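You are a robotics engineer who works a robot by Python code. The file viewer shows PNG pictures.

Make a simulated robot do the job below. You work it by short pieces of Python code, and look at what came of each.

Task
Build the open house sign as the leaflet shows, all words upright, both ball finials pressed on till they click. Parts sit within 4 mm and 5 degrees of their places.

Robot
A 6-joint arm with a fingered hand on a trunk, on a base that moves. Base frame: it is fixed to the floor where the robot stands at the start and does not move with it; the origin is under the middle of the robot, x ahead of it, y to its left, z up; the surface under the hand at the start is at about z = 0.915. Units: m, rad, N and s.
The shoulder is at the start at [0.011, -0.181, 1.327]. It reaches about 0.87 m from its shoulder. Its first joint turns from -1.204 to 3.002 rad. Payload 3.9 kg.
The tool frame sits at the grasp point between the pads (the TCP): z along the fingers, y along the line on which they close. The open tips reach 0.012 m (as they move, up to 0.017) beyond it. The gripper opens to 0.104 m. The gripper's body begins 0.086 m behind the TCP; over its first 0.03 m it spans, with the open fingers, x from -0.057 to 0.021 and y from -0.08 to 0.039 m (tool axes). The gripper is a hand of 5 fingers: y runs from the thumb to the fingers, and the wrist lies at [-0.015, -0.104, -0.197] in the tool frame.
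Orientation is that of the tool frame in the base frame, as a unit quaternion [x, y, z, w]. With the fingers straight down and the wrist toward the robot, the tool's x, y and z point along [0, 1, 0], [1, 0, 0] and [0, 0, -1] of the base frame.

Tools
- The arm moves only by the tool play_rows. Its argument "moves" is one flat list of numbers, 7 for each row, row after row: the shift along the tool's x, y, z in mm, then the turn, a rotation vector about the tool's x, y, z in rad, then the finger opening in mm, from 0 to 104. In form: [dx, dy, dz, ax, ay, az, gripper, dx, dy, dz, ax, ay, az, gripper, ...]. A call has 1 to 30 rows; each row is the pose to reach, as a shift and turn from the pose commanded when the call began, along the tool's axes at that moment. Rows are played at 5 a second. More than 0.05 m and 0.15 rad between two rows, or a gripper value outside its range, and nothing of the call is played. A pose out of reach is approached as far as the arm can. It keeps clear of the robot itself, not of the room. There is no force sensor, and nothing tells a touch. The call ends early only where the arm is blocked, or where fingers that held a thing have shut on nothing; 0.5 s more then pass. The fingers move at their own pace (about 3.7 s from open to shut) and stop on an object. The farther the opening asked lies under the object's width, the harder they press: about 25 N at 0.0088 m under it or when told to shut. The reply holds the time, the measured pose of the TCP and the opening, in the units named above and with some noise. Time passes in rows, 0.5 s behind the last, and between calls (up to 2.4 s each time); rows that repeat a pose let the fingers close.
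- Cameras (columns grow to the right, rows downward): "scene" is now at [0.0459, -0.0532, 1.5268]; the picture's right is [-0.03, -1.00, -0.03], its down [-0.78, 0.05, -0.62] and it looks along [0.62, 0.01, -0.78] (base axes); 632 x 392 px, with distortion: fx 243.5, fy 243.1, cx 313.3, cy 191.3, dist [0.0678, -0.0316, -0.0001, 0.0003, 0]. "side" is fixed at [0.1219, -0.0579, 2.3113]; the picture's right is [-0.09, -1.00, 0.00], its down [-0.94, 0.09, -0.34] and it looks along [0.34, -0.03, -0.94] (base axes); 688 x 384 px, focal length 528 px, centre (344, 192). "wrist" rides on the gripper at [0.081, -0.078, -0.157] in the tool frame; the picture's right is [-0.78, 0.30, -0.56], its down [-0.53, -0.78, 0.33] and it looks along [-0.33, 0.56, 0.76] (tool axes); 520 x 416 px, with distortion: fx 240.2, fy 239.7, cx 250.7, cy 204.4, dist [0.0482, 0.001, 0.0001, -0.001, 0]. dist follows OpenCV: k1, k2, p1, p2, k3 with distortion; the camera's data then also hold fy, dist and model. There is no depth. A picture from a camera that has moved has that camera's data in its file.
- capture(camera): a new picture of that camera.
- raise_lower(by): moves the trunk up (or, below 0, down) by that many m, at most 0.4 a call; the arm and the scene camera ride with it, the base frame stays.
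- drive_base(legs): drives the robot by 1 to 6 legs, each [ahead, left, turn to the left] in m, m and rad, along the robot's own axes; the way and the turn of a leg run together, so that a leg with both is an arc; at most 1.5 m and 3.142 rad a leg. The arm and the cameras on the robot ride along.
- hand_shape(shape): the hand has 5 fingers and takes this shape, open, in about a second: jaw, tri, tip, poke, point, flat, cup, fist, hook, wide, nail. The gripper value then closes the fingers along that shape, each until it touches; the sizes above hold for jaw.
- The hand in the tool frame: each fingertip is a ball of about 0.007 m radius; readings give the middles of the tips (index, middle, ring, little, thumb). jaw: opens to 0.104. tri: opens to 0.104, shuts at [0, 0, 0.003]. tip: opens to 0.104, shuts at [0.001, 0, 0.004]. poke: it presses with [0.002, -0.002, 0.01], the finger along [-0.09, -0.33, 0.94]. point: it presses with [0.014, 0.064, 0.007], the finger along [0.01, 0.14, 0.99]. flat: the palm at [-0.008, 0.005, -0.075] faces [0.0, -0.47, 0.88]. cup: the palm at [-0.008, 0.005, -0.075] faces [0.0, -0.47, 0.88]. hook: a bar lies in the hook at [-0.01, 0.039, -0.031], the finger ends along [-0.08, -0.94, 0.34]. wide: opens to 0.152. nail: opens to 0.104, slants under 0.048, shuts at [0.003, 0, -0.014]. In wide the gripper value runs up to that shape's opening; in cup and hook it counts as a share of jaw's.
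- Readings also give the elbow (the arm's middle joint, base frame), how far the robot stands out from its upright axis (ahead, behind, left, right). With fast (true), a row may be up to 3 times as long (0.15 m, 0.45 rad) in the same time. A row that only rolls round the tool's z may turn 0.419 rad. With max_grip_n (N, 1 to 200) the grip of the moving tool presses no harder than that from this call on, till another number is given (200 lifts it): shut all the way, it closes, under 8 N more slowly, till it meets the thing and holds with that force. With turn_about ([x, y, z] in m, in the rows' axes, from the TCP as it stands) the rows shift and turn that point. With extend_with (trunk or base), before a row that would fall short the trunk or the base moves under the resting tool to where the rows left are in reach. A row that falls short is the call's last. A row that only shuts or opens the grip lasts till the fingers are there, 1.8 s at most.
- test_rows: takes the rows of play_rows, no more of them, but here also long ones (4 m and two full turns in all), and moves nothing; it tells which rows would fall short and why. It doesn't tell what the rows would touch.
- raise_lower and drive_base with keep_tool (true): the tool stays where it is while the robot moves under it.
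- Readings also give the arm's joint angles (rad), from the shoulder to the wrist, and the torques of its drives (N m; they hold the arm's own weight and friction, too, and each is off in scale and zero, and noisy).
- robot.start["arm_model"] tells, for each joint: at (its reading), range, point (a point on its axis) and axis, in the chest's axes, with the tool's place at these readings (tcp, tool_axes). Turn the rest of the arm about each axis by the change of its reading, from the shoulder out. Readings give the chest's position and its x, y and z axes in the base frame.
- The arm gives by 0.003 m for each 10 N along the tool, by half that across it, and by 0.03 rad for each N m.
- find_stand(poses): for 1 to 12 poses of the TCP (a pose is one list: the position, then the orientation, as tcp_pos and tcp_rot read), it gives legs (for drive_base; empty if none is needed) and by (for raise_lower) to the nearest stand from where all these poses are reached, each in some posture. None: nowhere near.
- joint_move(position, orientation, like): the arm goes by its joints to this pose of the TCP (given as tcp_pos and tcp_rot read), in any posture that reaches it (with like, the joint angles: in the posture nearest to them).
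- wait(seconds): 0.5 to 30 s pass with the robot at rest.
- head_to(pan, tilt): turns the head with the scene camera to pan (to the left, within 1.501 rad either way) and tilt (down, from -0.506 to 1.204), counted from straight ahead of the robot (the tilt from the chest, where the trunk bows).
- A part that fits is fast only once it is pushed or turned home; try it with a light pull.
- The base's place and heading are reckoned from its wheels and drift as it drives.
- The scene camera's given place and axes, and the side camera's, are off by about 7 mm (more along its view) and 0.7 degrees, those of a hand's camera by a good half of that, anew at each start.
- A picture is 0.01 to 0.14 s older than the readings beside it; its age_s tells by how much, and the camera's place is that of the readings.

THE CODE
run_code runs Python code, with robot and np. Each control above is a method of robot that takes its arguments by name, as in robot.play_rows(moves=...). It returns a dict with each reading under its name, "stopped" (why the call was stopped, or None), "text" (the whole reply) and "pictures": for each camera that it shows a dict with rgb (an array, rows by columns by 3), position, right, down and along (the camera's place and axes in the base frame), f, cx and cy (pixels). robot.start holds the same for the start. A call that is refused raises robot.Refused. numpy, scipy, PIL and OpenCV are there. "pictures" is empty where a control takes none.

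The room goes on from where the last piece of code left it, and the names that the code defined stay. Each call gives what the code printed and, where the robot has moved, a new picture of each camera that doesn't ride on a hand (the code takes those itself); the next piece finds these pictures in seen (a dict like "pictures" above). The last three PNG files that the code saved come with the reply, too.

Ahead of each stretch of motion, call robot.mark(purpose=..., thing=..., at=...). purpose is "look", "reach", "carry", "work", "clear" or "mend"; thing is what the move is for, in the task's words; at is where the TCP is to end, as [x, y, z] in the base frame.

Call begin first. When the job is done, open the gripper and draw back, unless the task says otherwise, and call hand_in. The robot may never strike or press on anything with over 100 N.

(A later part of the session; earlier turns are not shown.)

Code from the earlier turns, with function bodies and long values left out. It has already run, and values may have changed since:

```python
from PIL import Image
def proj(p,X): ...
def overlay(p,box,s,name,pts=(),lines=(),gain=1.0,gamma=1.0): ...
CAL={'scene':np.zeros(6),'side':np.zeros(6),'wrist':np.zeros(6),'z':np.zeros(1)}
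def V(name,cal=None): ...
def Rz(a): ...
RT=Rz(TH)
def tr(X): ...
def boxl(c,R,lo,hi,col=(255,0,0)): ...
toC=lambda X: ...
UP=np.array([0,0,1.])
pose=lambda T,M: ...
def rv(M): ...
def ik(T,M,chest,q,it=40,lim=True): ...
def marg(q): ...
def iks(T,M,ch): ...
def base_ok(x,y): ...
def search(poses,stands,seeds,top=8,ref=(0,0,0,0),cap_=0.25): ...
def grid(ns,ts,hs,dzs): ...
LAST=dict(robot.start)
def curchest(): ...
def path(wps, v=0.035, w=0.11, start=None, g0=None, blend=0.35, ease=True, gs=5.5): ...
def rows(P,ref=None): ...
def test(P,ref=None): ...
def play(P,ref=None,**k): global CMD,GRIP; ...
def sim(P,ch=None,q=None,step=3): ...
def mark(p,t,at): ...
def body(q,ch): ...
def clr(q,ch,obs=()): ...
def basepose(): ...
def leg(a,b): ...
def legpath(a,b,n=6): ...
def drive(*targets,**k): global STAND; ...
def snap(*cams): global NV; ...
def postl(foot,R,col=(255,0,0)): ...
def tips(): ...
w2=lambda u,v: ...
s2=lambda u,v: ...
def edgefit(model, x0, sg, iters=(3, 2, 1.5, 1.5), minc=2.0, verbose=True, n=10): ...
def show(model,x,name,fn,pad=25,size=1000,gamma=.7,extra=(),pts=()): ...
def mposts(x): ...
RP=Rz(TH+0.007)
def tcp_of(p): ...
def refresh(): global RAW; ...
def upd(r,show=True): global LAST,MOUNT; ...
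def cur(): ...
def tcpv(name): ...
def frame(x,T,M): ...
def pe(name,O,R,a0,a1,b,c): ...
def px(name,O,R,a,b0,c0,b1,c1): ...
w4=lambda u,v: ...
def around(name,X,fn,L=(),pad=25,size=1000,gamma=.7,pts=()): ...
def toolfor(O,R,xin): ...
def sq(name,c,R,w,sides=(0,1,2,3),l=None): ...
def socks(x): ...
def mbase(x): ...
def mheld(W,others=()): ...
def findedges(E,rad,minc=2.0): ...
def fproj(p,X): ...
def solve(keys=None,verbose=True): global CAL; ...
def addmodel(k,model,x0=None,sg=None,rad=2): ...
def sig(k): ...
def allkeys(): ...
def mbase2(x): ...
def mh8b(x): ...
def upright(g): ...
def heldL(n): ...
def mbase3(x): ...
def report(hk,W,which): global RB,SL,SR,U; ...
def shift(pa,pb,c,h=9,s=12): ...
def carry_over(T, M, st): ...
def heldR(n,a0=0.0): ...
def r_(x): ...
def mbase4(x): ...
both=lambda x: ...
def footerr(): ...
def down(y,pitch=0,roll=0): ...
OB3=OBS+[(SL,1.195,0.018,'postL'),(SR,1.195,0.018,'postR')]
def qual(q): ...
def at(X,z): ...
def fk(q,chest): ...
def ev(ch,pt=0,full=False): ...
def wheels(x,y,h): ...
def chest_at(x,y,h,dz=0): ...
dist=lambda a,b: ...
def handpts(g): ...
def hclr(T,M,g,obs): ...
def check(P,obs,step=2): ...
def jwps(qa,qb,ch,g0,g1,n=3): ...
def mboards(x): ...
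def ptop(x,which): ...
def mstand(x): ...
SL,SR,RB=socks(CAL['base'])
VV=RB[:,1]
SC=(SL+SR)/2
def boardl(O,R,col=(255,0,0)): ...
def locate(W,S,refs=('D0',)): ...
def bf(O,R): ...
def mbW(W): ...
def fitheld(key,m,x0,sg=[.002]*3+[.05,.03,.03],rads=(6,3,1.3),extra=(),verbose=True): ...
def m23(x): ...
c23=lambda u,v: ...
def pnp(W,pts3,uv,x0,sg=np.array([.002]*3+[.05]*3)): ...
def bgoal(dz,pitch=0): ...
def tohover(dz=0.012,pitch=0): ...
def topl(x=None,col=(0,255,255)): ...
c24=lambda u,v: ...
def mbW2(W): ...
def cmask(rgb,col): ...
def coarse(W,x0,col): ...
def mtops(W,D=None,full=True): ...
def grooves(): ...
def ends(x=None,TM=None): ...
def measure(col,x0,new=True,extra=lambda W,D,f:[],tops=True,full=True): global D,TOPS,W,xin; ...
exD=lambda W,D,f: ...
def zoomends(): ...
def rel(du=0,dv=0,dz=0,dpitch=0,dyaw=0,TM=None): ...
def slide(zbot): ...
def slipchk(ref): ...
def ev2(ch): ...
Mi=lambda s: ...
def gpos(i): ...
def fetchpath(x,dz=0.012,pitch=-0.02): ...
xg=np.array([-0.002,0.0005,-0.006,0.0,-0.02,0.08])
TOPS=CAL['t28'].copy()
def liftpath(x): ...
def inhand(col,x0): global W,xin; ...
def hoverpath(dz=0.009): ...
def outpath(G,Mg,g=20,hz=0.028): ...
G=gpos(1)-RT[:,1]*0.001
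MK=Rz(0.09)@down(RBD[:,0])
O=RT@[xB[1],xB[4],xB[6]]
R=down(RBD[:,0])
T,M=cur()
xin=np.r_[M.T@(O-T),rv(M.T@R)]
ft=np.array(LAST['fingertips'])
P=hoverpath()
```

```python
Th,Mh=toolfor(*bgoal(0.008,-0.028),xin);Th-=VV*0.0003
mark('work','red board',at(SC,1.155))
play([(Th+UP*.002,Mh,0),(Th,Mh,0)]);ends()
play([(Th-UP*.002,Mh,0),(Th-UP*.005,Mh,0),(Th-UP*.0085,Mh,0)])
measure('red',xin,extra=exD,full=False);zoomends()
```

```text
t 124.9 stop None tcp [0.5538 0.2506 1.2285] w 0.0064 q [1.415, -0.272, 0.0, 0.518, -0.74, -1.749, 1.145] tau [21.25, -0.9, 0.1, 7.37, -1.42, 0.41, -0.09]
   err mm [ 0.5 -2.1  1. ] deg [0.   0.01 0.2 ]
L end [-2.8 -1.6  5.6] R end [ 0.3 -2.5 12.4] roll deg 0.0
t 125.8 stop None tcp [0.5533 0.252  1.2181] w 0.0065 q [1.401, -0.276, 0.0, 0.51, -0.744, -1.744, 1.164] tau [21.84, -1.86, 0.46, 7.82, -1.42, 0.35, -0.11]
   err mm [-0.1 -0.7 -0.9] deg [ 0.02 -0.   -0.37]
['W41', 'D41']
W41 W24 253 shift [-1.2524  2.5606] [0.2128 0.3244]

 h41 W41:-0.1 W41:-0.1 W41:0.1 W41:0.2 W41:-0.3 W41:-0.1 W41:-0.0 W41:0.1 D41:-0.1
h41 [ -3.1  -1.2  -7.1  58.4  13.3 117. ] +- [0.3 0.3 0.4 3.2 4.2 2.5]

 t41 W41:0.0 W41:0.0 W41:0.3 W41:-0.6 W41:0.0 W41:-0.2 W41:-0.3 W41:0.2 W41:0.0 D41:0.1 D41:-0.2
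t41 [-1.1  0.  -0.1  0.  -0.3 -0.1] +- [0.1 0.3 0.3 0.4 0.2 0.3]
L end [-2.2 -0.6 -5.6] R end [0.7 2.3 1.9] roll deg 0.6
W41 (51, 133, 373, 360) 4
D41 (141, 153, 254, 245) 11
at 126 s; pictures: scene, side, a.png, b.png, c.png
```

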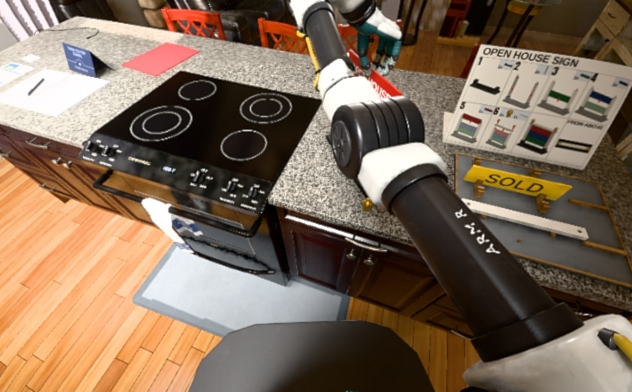

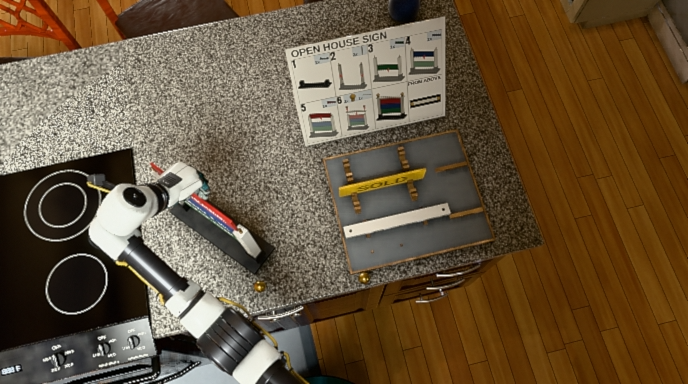

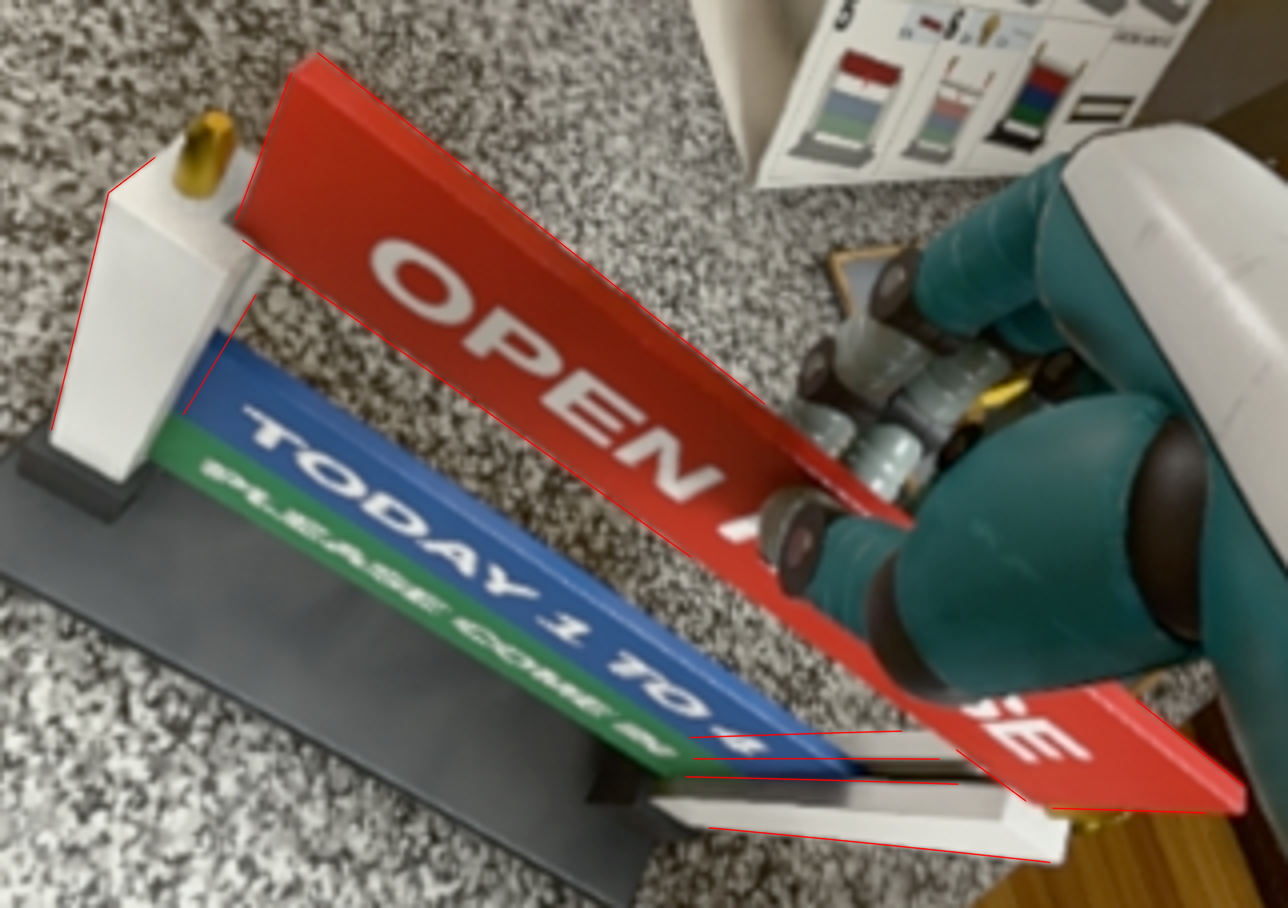

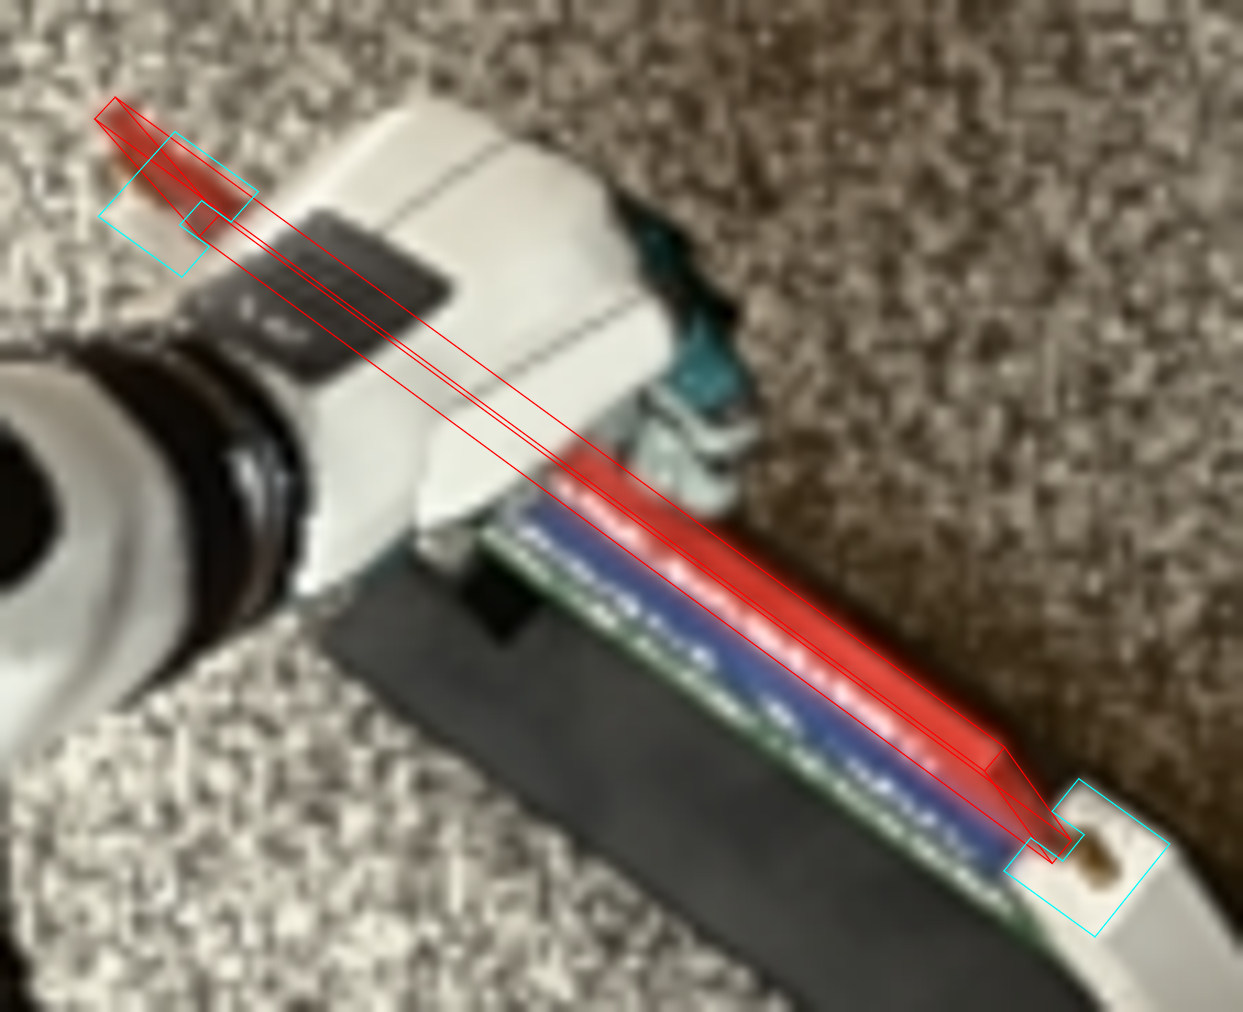

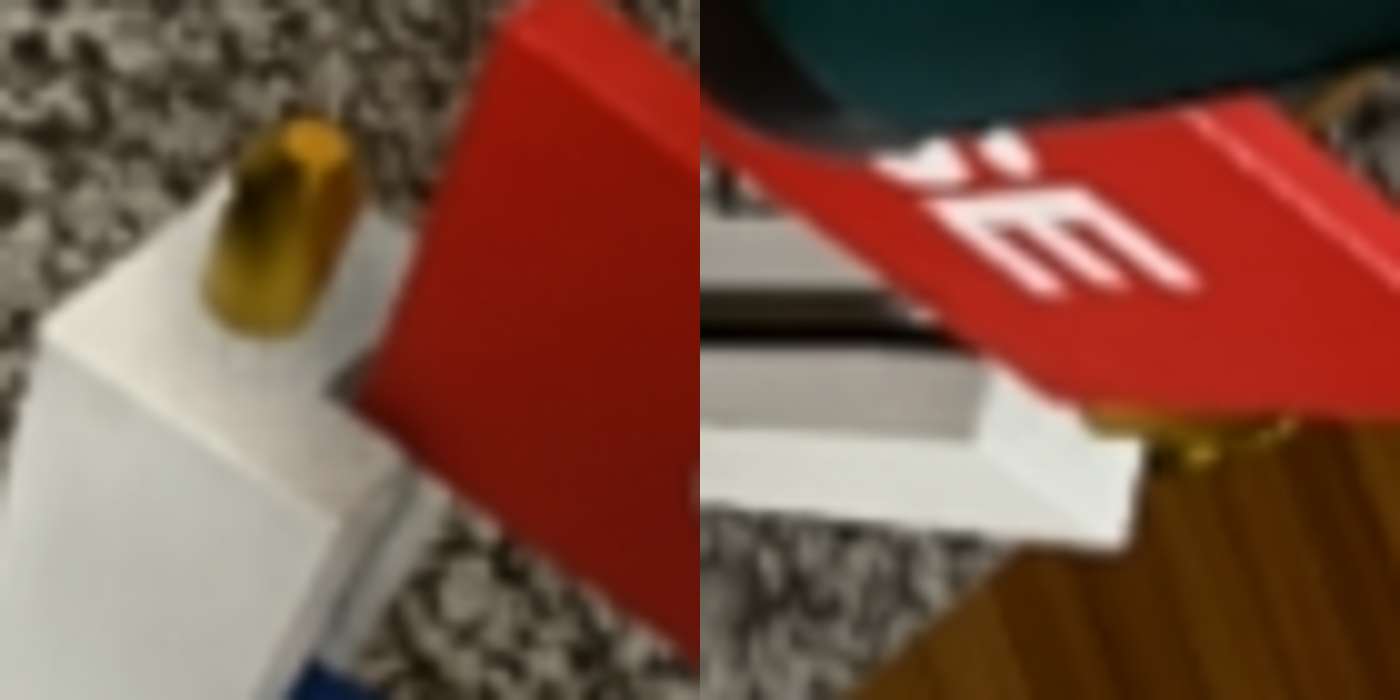

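```python
import inspect
refresh(); a_=(.0007,-.0012)
T0,_=rel(*a_,-.010,.030,.010)
mark('carry','red OPEN HOUSE board',T0)
play([(*rel(*a_,0,0,.010),0),(*rel(*a_,-.002,.010,.010),0),(*rel(*a_,-.006,.022,.010),0),(*rel(*a_,-.010,.030,.010),0)]); measure('red',xin,extra=exD,full=False); zoomends()
```

```text
t 127.1 stop None tcp [0.553  0.2515 1.2076] w 0.0065 q [1.34, -0.276, 0.0, 0.602, -0.752, -1.735, 1.143] tau [21.49, -1.05, 0.23, 7.88, -1.28, 0.54, -0.05]
   err mm [-0.6  1.  -0.5] deg [-0.15  0.3   0.17]
['W42', 'D42']
W42 W24 249 shift [1.4769 2.0842] [0.6301 0.3183]

 h42 W42:-0.0 W42:-0.2 W42:0.1 W42:0.1 W42:0.3 W42:-0.1 W42:-0.7 W42:0.0 D42:-0.0
h42 [ -2.1   0.5  -6.3  66.4   5.7 121.9] +- [0.3 0.3 0.4 3.3 4.2 2.5]

 t42 W42:0.0 W42:0.1 W42:0.1 W42:-0.6 W42:-0.1 W42:-0.1 W42:-0.0 W42:0.2 W42:0.1 D42:0.1 D42:-0.2
t42 [-1.2  0.2 -0.1 -0.1 -0.2 -0.1] +- [0.1 0.3 0.3 0.4 0.2 0.3]
L end [ -0.5  -1.  -14.9] R end [  2.2   0.1 -11.4] roll deg 1.2
W42 (56, 133, 373, 365) 4
D42 (141, 154, 254, 245) 11
at 127 s; pictures: scene, side, a.png, b.png, c.png
```

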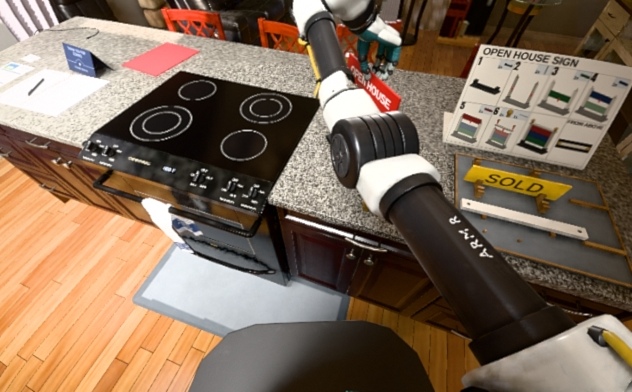

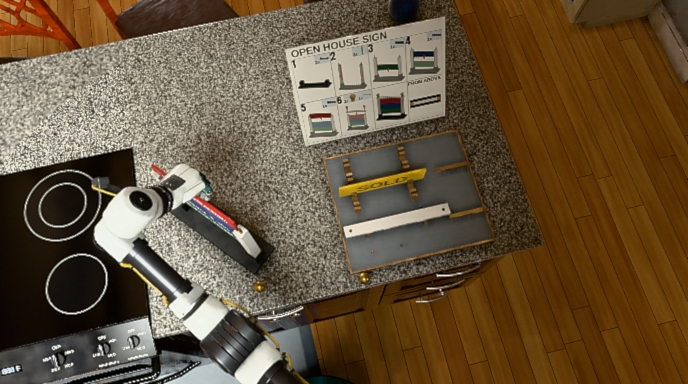

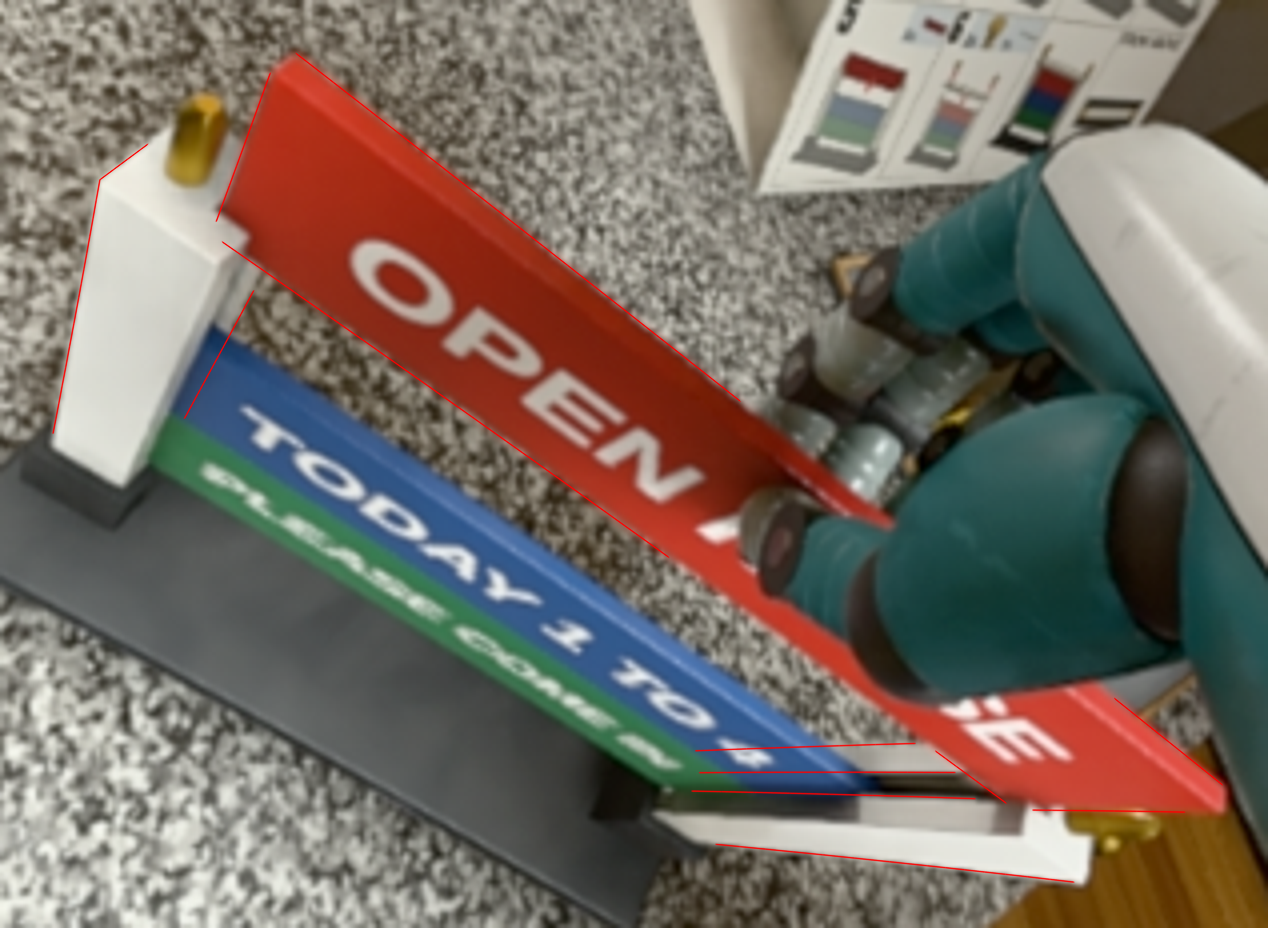

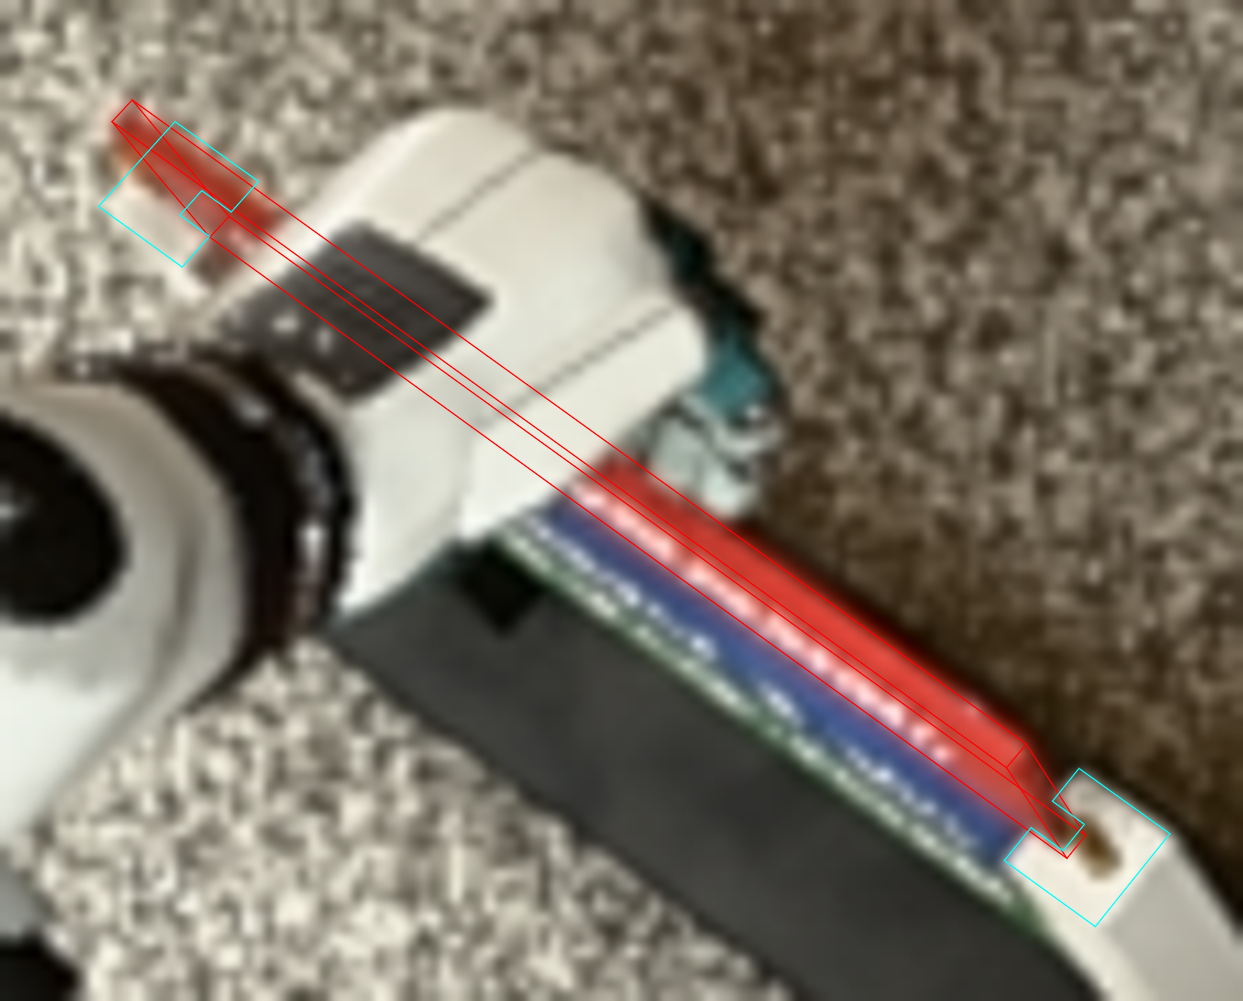

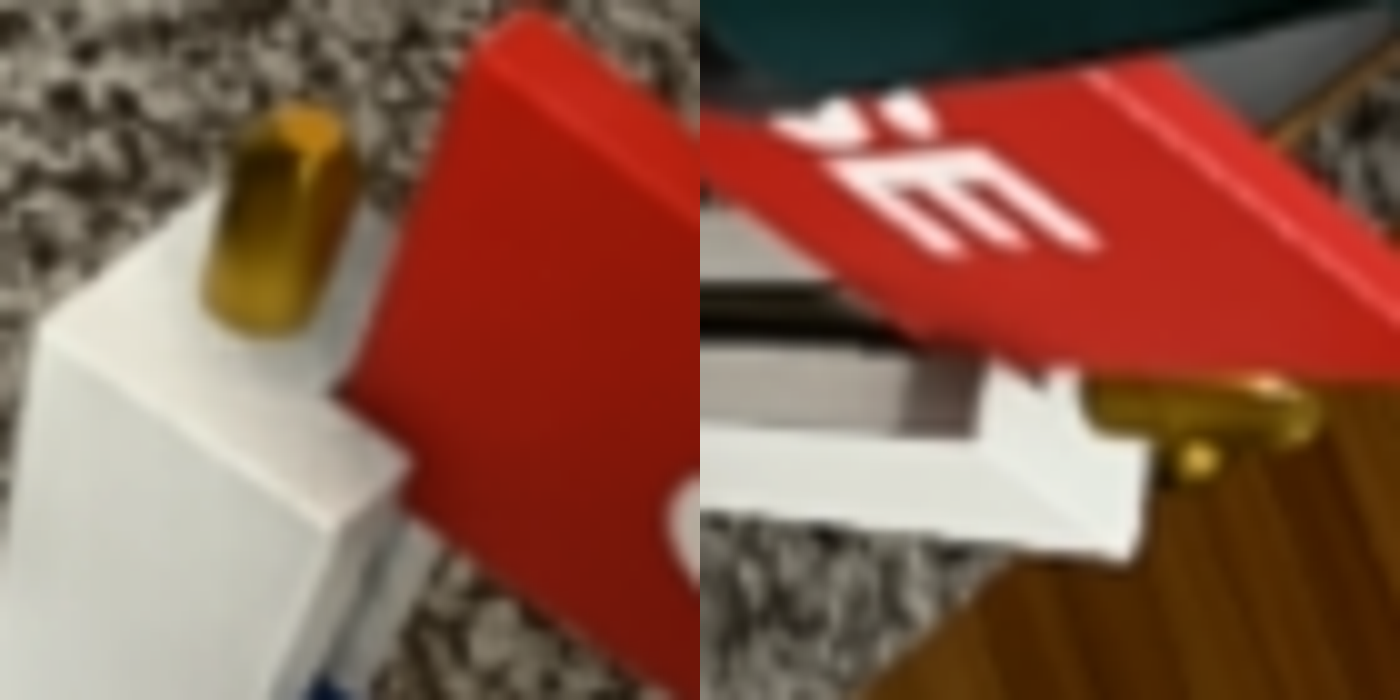

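```python
refresh();T1,M1=slide(1.135);T3,M3=slide(1.100)
print(cur()[0],T1,T3,np.degrees(rv(cur()[1].T@M1)))
mark('carry','red OPEN HOUSE board',T3)
play(path([(T1,M1,0,0.010),(T3,M3,0,0.008)]));measure('red',xin,extra=exD,full=False,tops=False)
```

```text
[0.553  0.2515 1.2076] [0.5508 0.2514 1.1886] [0.5509 0.2515 1.1536] [-1.2736  0.6811 -0.1197]
t 129.2 stop None tcp [0.5522 0.2521 1.1545] w 0.0065 q [1.196, -0.288, 0.0, 0.7, -0.803, -1.672, 1.173] tau [21.28, -1.51, 0.31, 7.83, -1.29, 0.49, 0.01]
   err mm [1.3 0.6 0.9] deg [ 0.37 -0.14 -0.23]
['W43', 'D43']
W43 W24 224 shift [0.0962 1.9291] [0.364  0.3486]

 h43 W43:0.0 W43:-0.1 W43:-0.1 W43:0.0 W43:-0.0 W43:0.1 W43:0.2 W43:0.0 D43:-0.5
h43 [ -8.4   0.7  -3.7  76.7  -8.9 124.3] +- [0.3 0.3 0.4 3.  3.9 2.3]
L end [ -6.6  -2.  -69.8] R end [ -3.9  -0.  -67.7] roll deg 0.7
W43 (59, 113, 389, 369) 4
D43 (141, 156, 254, 247) 11
at 129 s; pictures: scene, side, a.png, b.png
```

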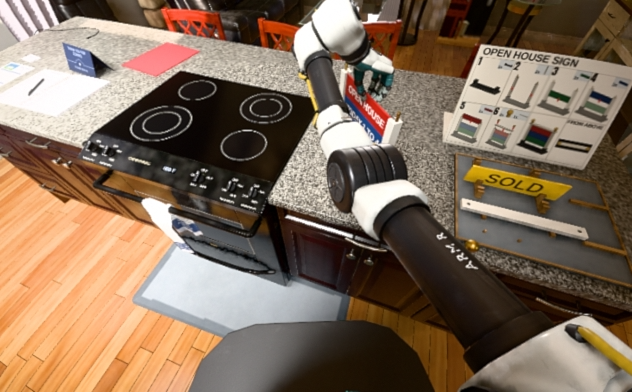

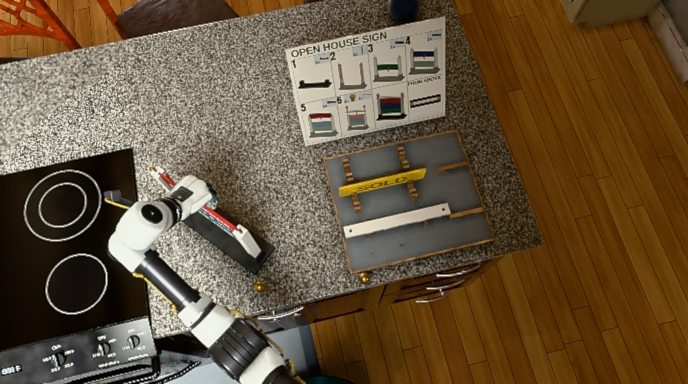

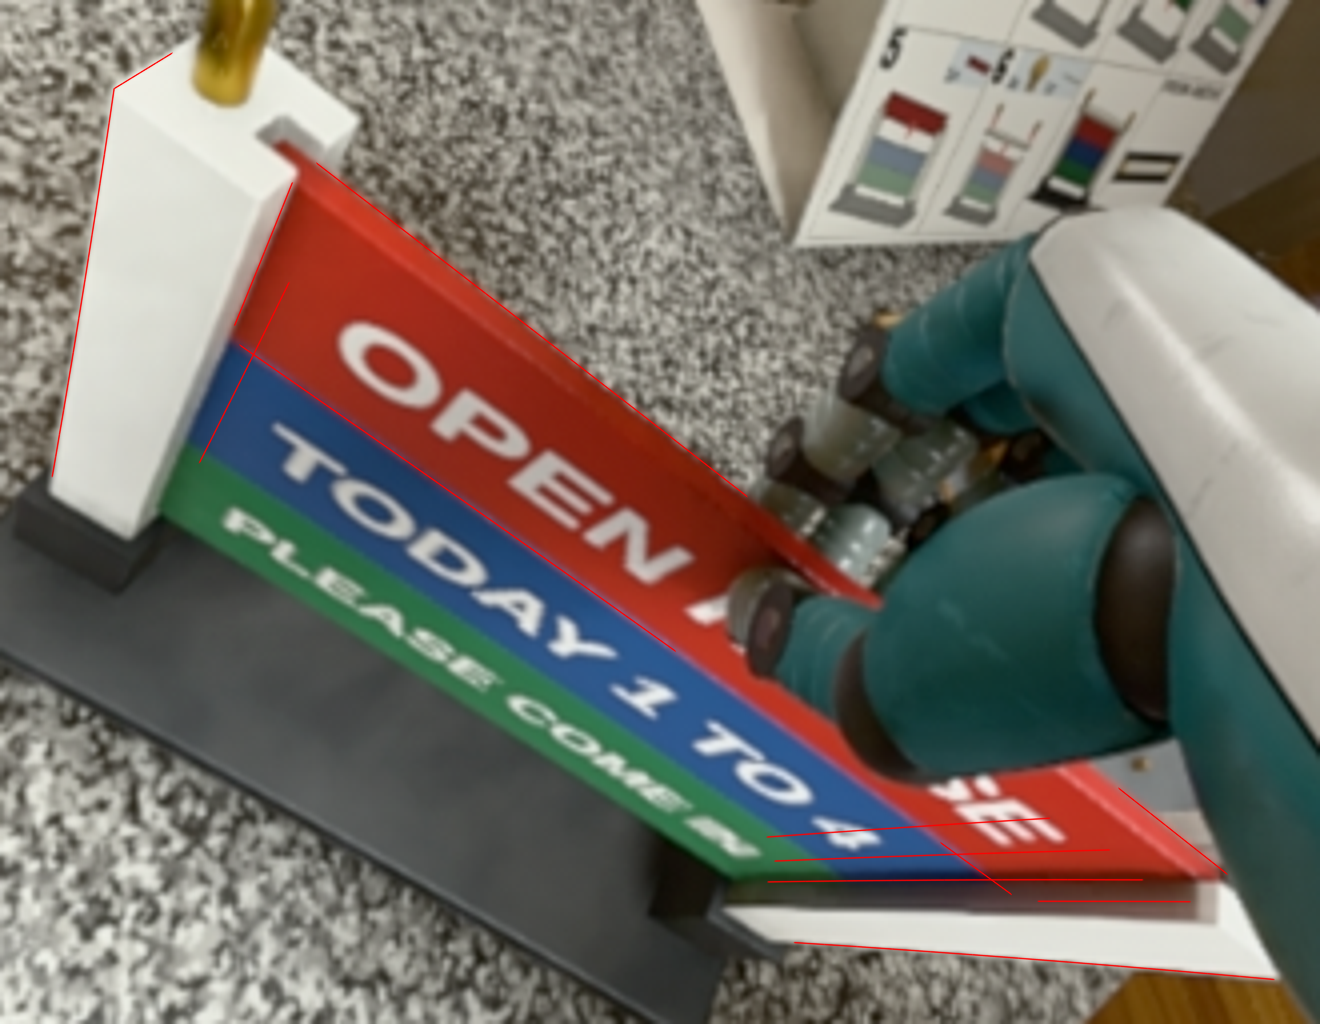

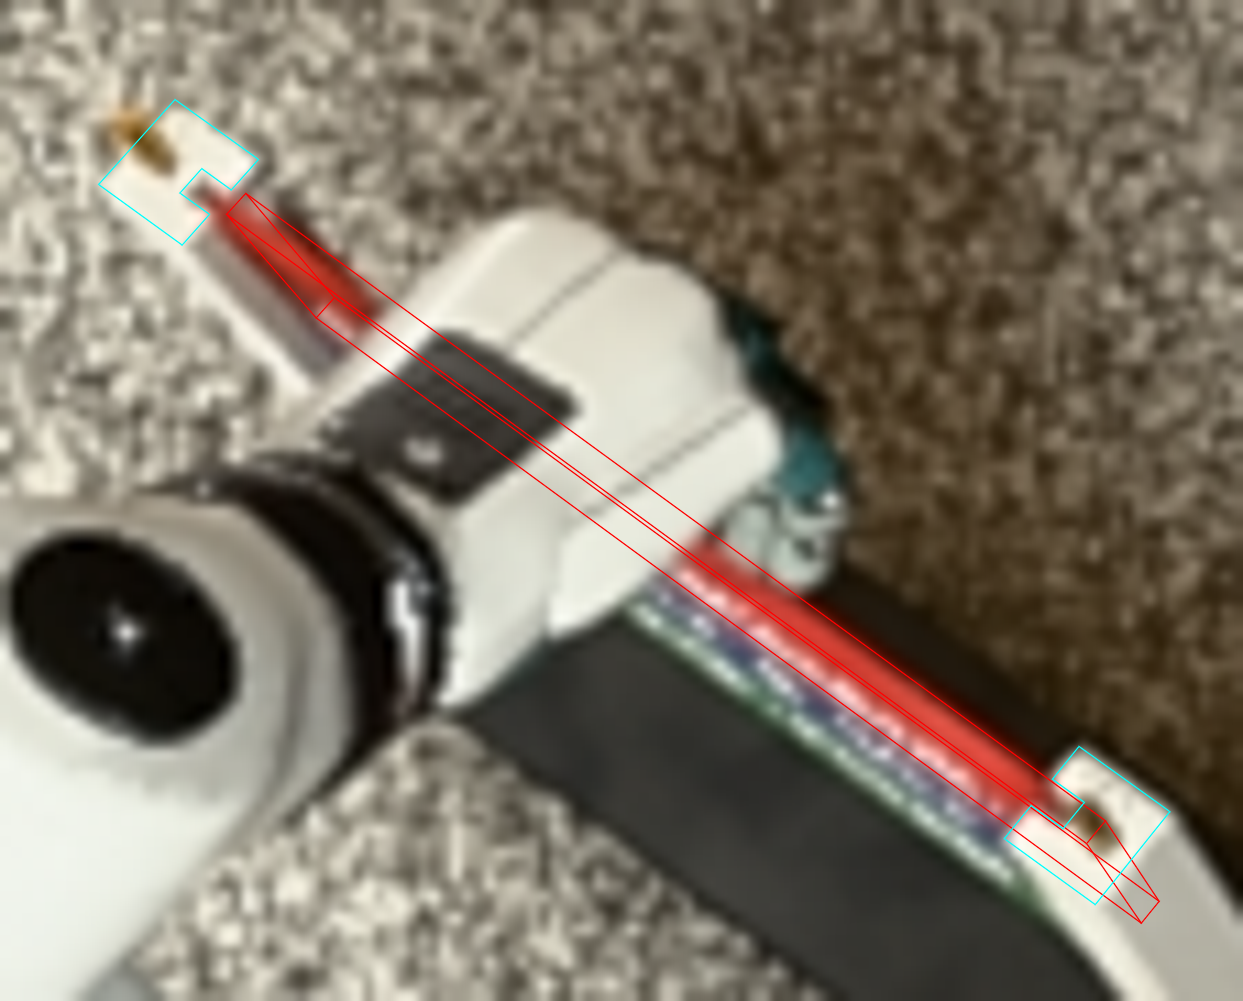

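```python
RC=RT@np.array([0.490,-0.2945,0.9385])
print(RC)
def raill(c,R,L=.29,Wd=.03,H=.013):
    return boxl(c,R,(Wd,L,H))
import itertools
for nm in ['W2','W3','W6','W12','W13','W15','W16','W20','W30','D1']:
    p=V(nm);cs=np.array([RC+RP@np.array([a*.015,b*.145,c*.0065]) for a,b,c in itertools.product((-1,1),repeat=3)])
    u=proj(p,cs);print(nm,np.round(u.min(0)),np.round(u.max(0)),np.round(tr(p['position']),3))
```

```text
[ 0.525  -0.2262  0.9385]
W2 [160.  60.] [267. 223.] [ 0.466 -0.542  1.158]
W3 [166.  31.] [284. 208.] [ 0.473 -0.537  1.109]
W6 [136.  90.] [243. 238.] [ 0.476 -0.538  1.225]
W12 [163.  69.] [257. 202.] [ 0.478 -0.587  1.21 ]
W13 [196.  15.] [294. 164.] [ 0.473 -0.589  1.105]
W15 [ 42. 103.] [126. 147.] [0.533 0.216 1.09 ]
W16 [127.  97.] [177. 120.] [0.553 0.258 1.038]
W20 [-627.  252.] [ 78. 345.] [ 0.477 -0.312  1.389]
W30 [ 34. 270.] [304. 425.] [ 0.478 -0.176  1.212]
D1 [343. 203.] [450. 238.] [ 0.113 -0.076  2.306]
at 129 s; pictures: none, as the robot has not moved
```

```python
def circ(c,r,R=np.eye(3),col=(0,255,255)):
    a=np.linspace(0,2*np.pi,25);return (np.array(c)+np.c_[np.cos(a),np.sin(a),0*a]@R.T*r,col)
# rail frame: x along length (tool x, to robot's left), y across (away), z down; origin top centre
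RD=[.29,.030,.012]; HS=.258
def raill(O,R,d=None,col=(255,0,0)):
    d=RD if d is None else d
    return boxl(O,R,[-d[0]/2,-d[1]/2,0],[d[0]/2,d[1]/2,d[2]],col)+[circ(O+R[:,0]*s*HS/2,.004,R) for s in(1,-1)]
O0=at(RC,.945);R0=down(RP[:,0])
for nm,fn in(('W3','a.png'),('W30','b.png'),('W15','c.png')):
    L=raill(O0,R0);around(nm,np.vstack([l[0] for l in L]),fn,L,pad=14,size=1300,gamma=1.2)
```

```text
W3 (152, 16, 298, 221) 6
W30 (19, 255, 317, 416) 4
W15 (28, 89, 140, 160) 11
at 129 s; pictures: a.png, b.png, c.png
```

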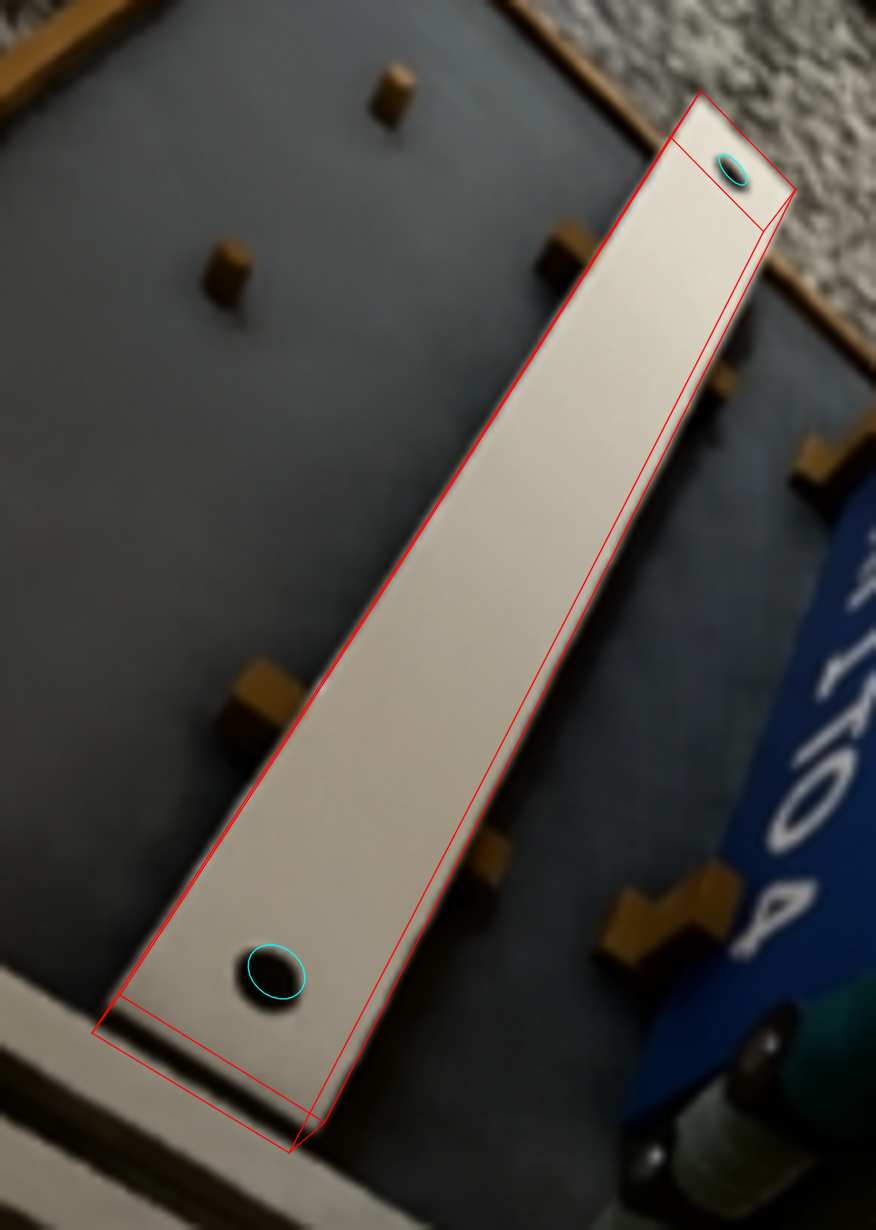

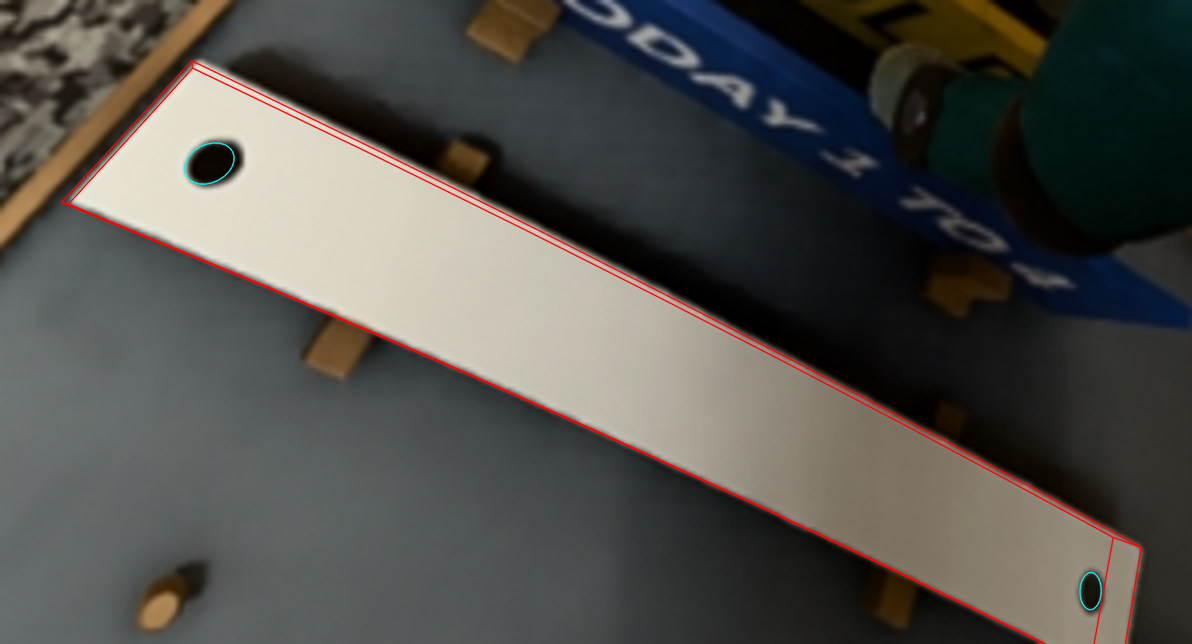

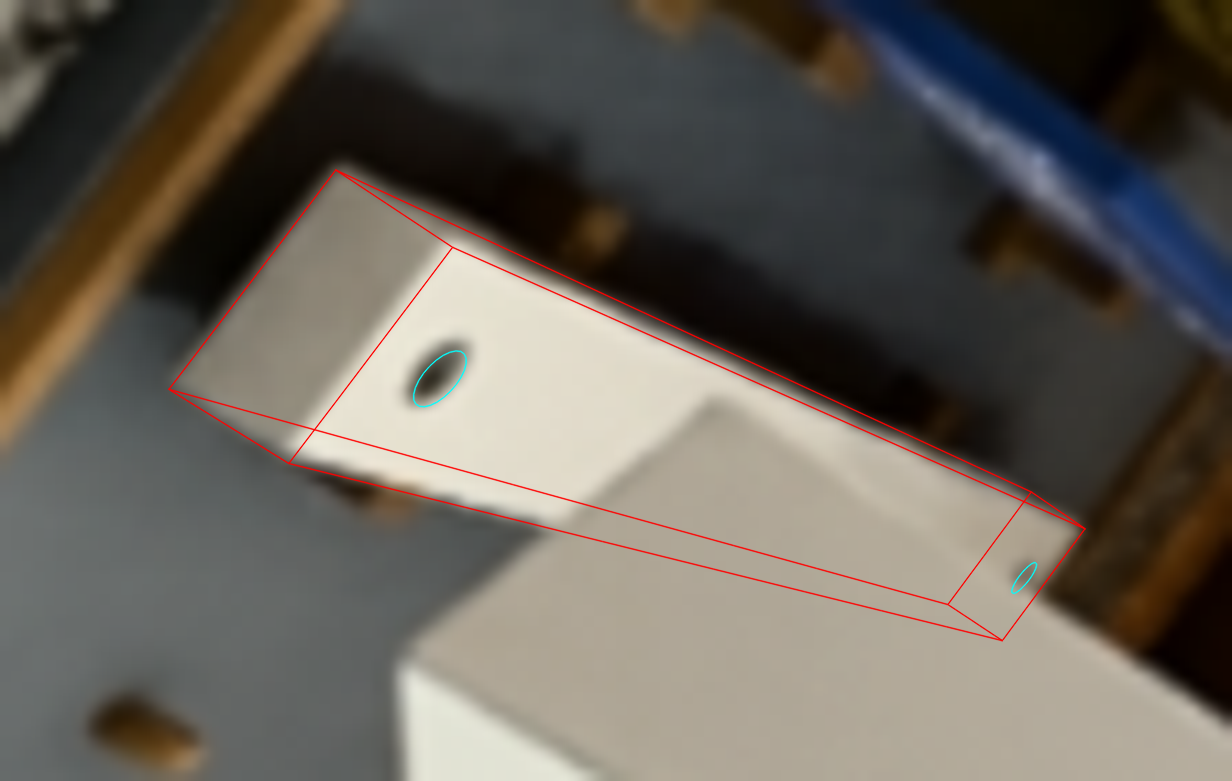

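```python
def rf(O,R,d=None):
    d=RD if d is None else d
    return lambda a,b,c=0:O+R@[a*d[0]/2,b*d[1]/2,c*d[2]]
def holeE(nm,c,r,R,n=8):
    a=np.linspace(0,2*np.pi,n+1);k=1/np.cos(np.pi/n)**.66;P=c+np.c_[np.cos(a),np.sin(a),0*a]@R.T*r*k
    return [(nm,P[i],P[i+1]) for i in range(n)]
def mr(x):
    R=Rz(x[3])@R0;O=O0+RP@x[:3];f=rf(O,R,x[4:7]);E=[]
    for nm in('W3','W2','W13','W30'):
        E+=[(nm,f(1,1),f(0,1)),(nm,f(-1,1),f(0,1)),(nm,f(1,-1),f(0,-1)),(nm,f(-.7,-1),f(0,-1))]
        if nm!='W30':E+=[(nm,f(1,1),f(1,-1)),(nm,f(-1,1,1),f(-1,-1,1))]+holeE(nm,O-R[:,0]*x[7]/2,x[8],R)
    E+=[('W30',f(1,1),f(1,-1)),('W30',f(-1,1),f(-1,0))]+holeE('W30',O+R[:,0]*x[7]/2,x[8],R)+holeE('W30',O-R[:,0]*x[7]/2,x[8],R)
    E+=[('W15',f(1,1,1),f(1,-1,1)),('W15',f(1,1),f(1,-1)),('W15',f(1,-1),f(.4,-1))]
    return E
xr=edgefit(mr,[0,0,-.001,0,.29,.03,.012,.258,.0045],[.002,.002,.002,.01,.002,.001,.001,.002,.001],iters=(2,1.5,1.2),verbose=False);print(np.round(xr*1000,1))
for nm,fn in(('W3','a.png'),('W30','b.png')): show(mr,xr,nm,fn,pad=12,size=1200,gamma=1.2)
print(np.linalg.norm(SL-SR))
x_=np.r_[TOPS,CAL['stand'][6:]];fL=ptop(x_,'L');fR=ptop(x_,'R')
ims=[]
for nm in('W43','W42','W36','W28','W29','W24'):
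    row=[]
    for f,s in((fL,1),(fR,-1)):
        b=f(s*.004/.012,0);u=proj(V(nm),b+UP*.013)[0].astype(int)
        row.append(overlay(V(nm),(u[0]-25,u[1]-25,u[0]+25,u[1]+25),6,None,lines=[circ(b,.003),circ(b+UP*.026,.0015)],gamma=.8))
    ims.append(np.vstack(row))
Image.fromarray(np.hstack(ims)).save('c.png')
```

```text
[  0.2  -1.   -0.9  -3.2 290.7  30.7  11.6 258.6   4.5]
W3 (153, 19, 296, 221) 5
W30 (23, 257, 316, 416) 4
0.2509591248809736
at 129 s; pictures: a.png, b.png, c.png
```

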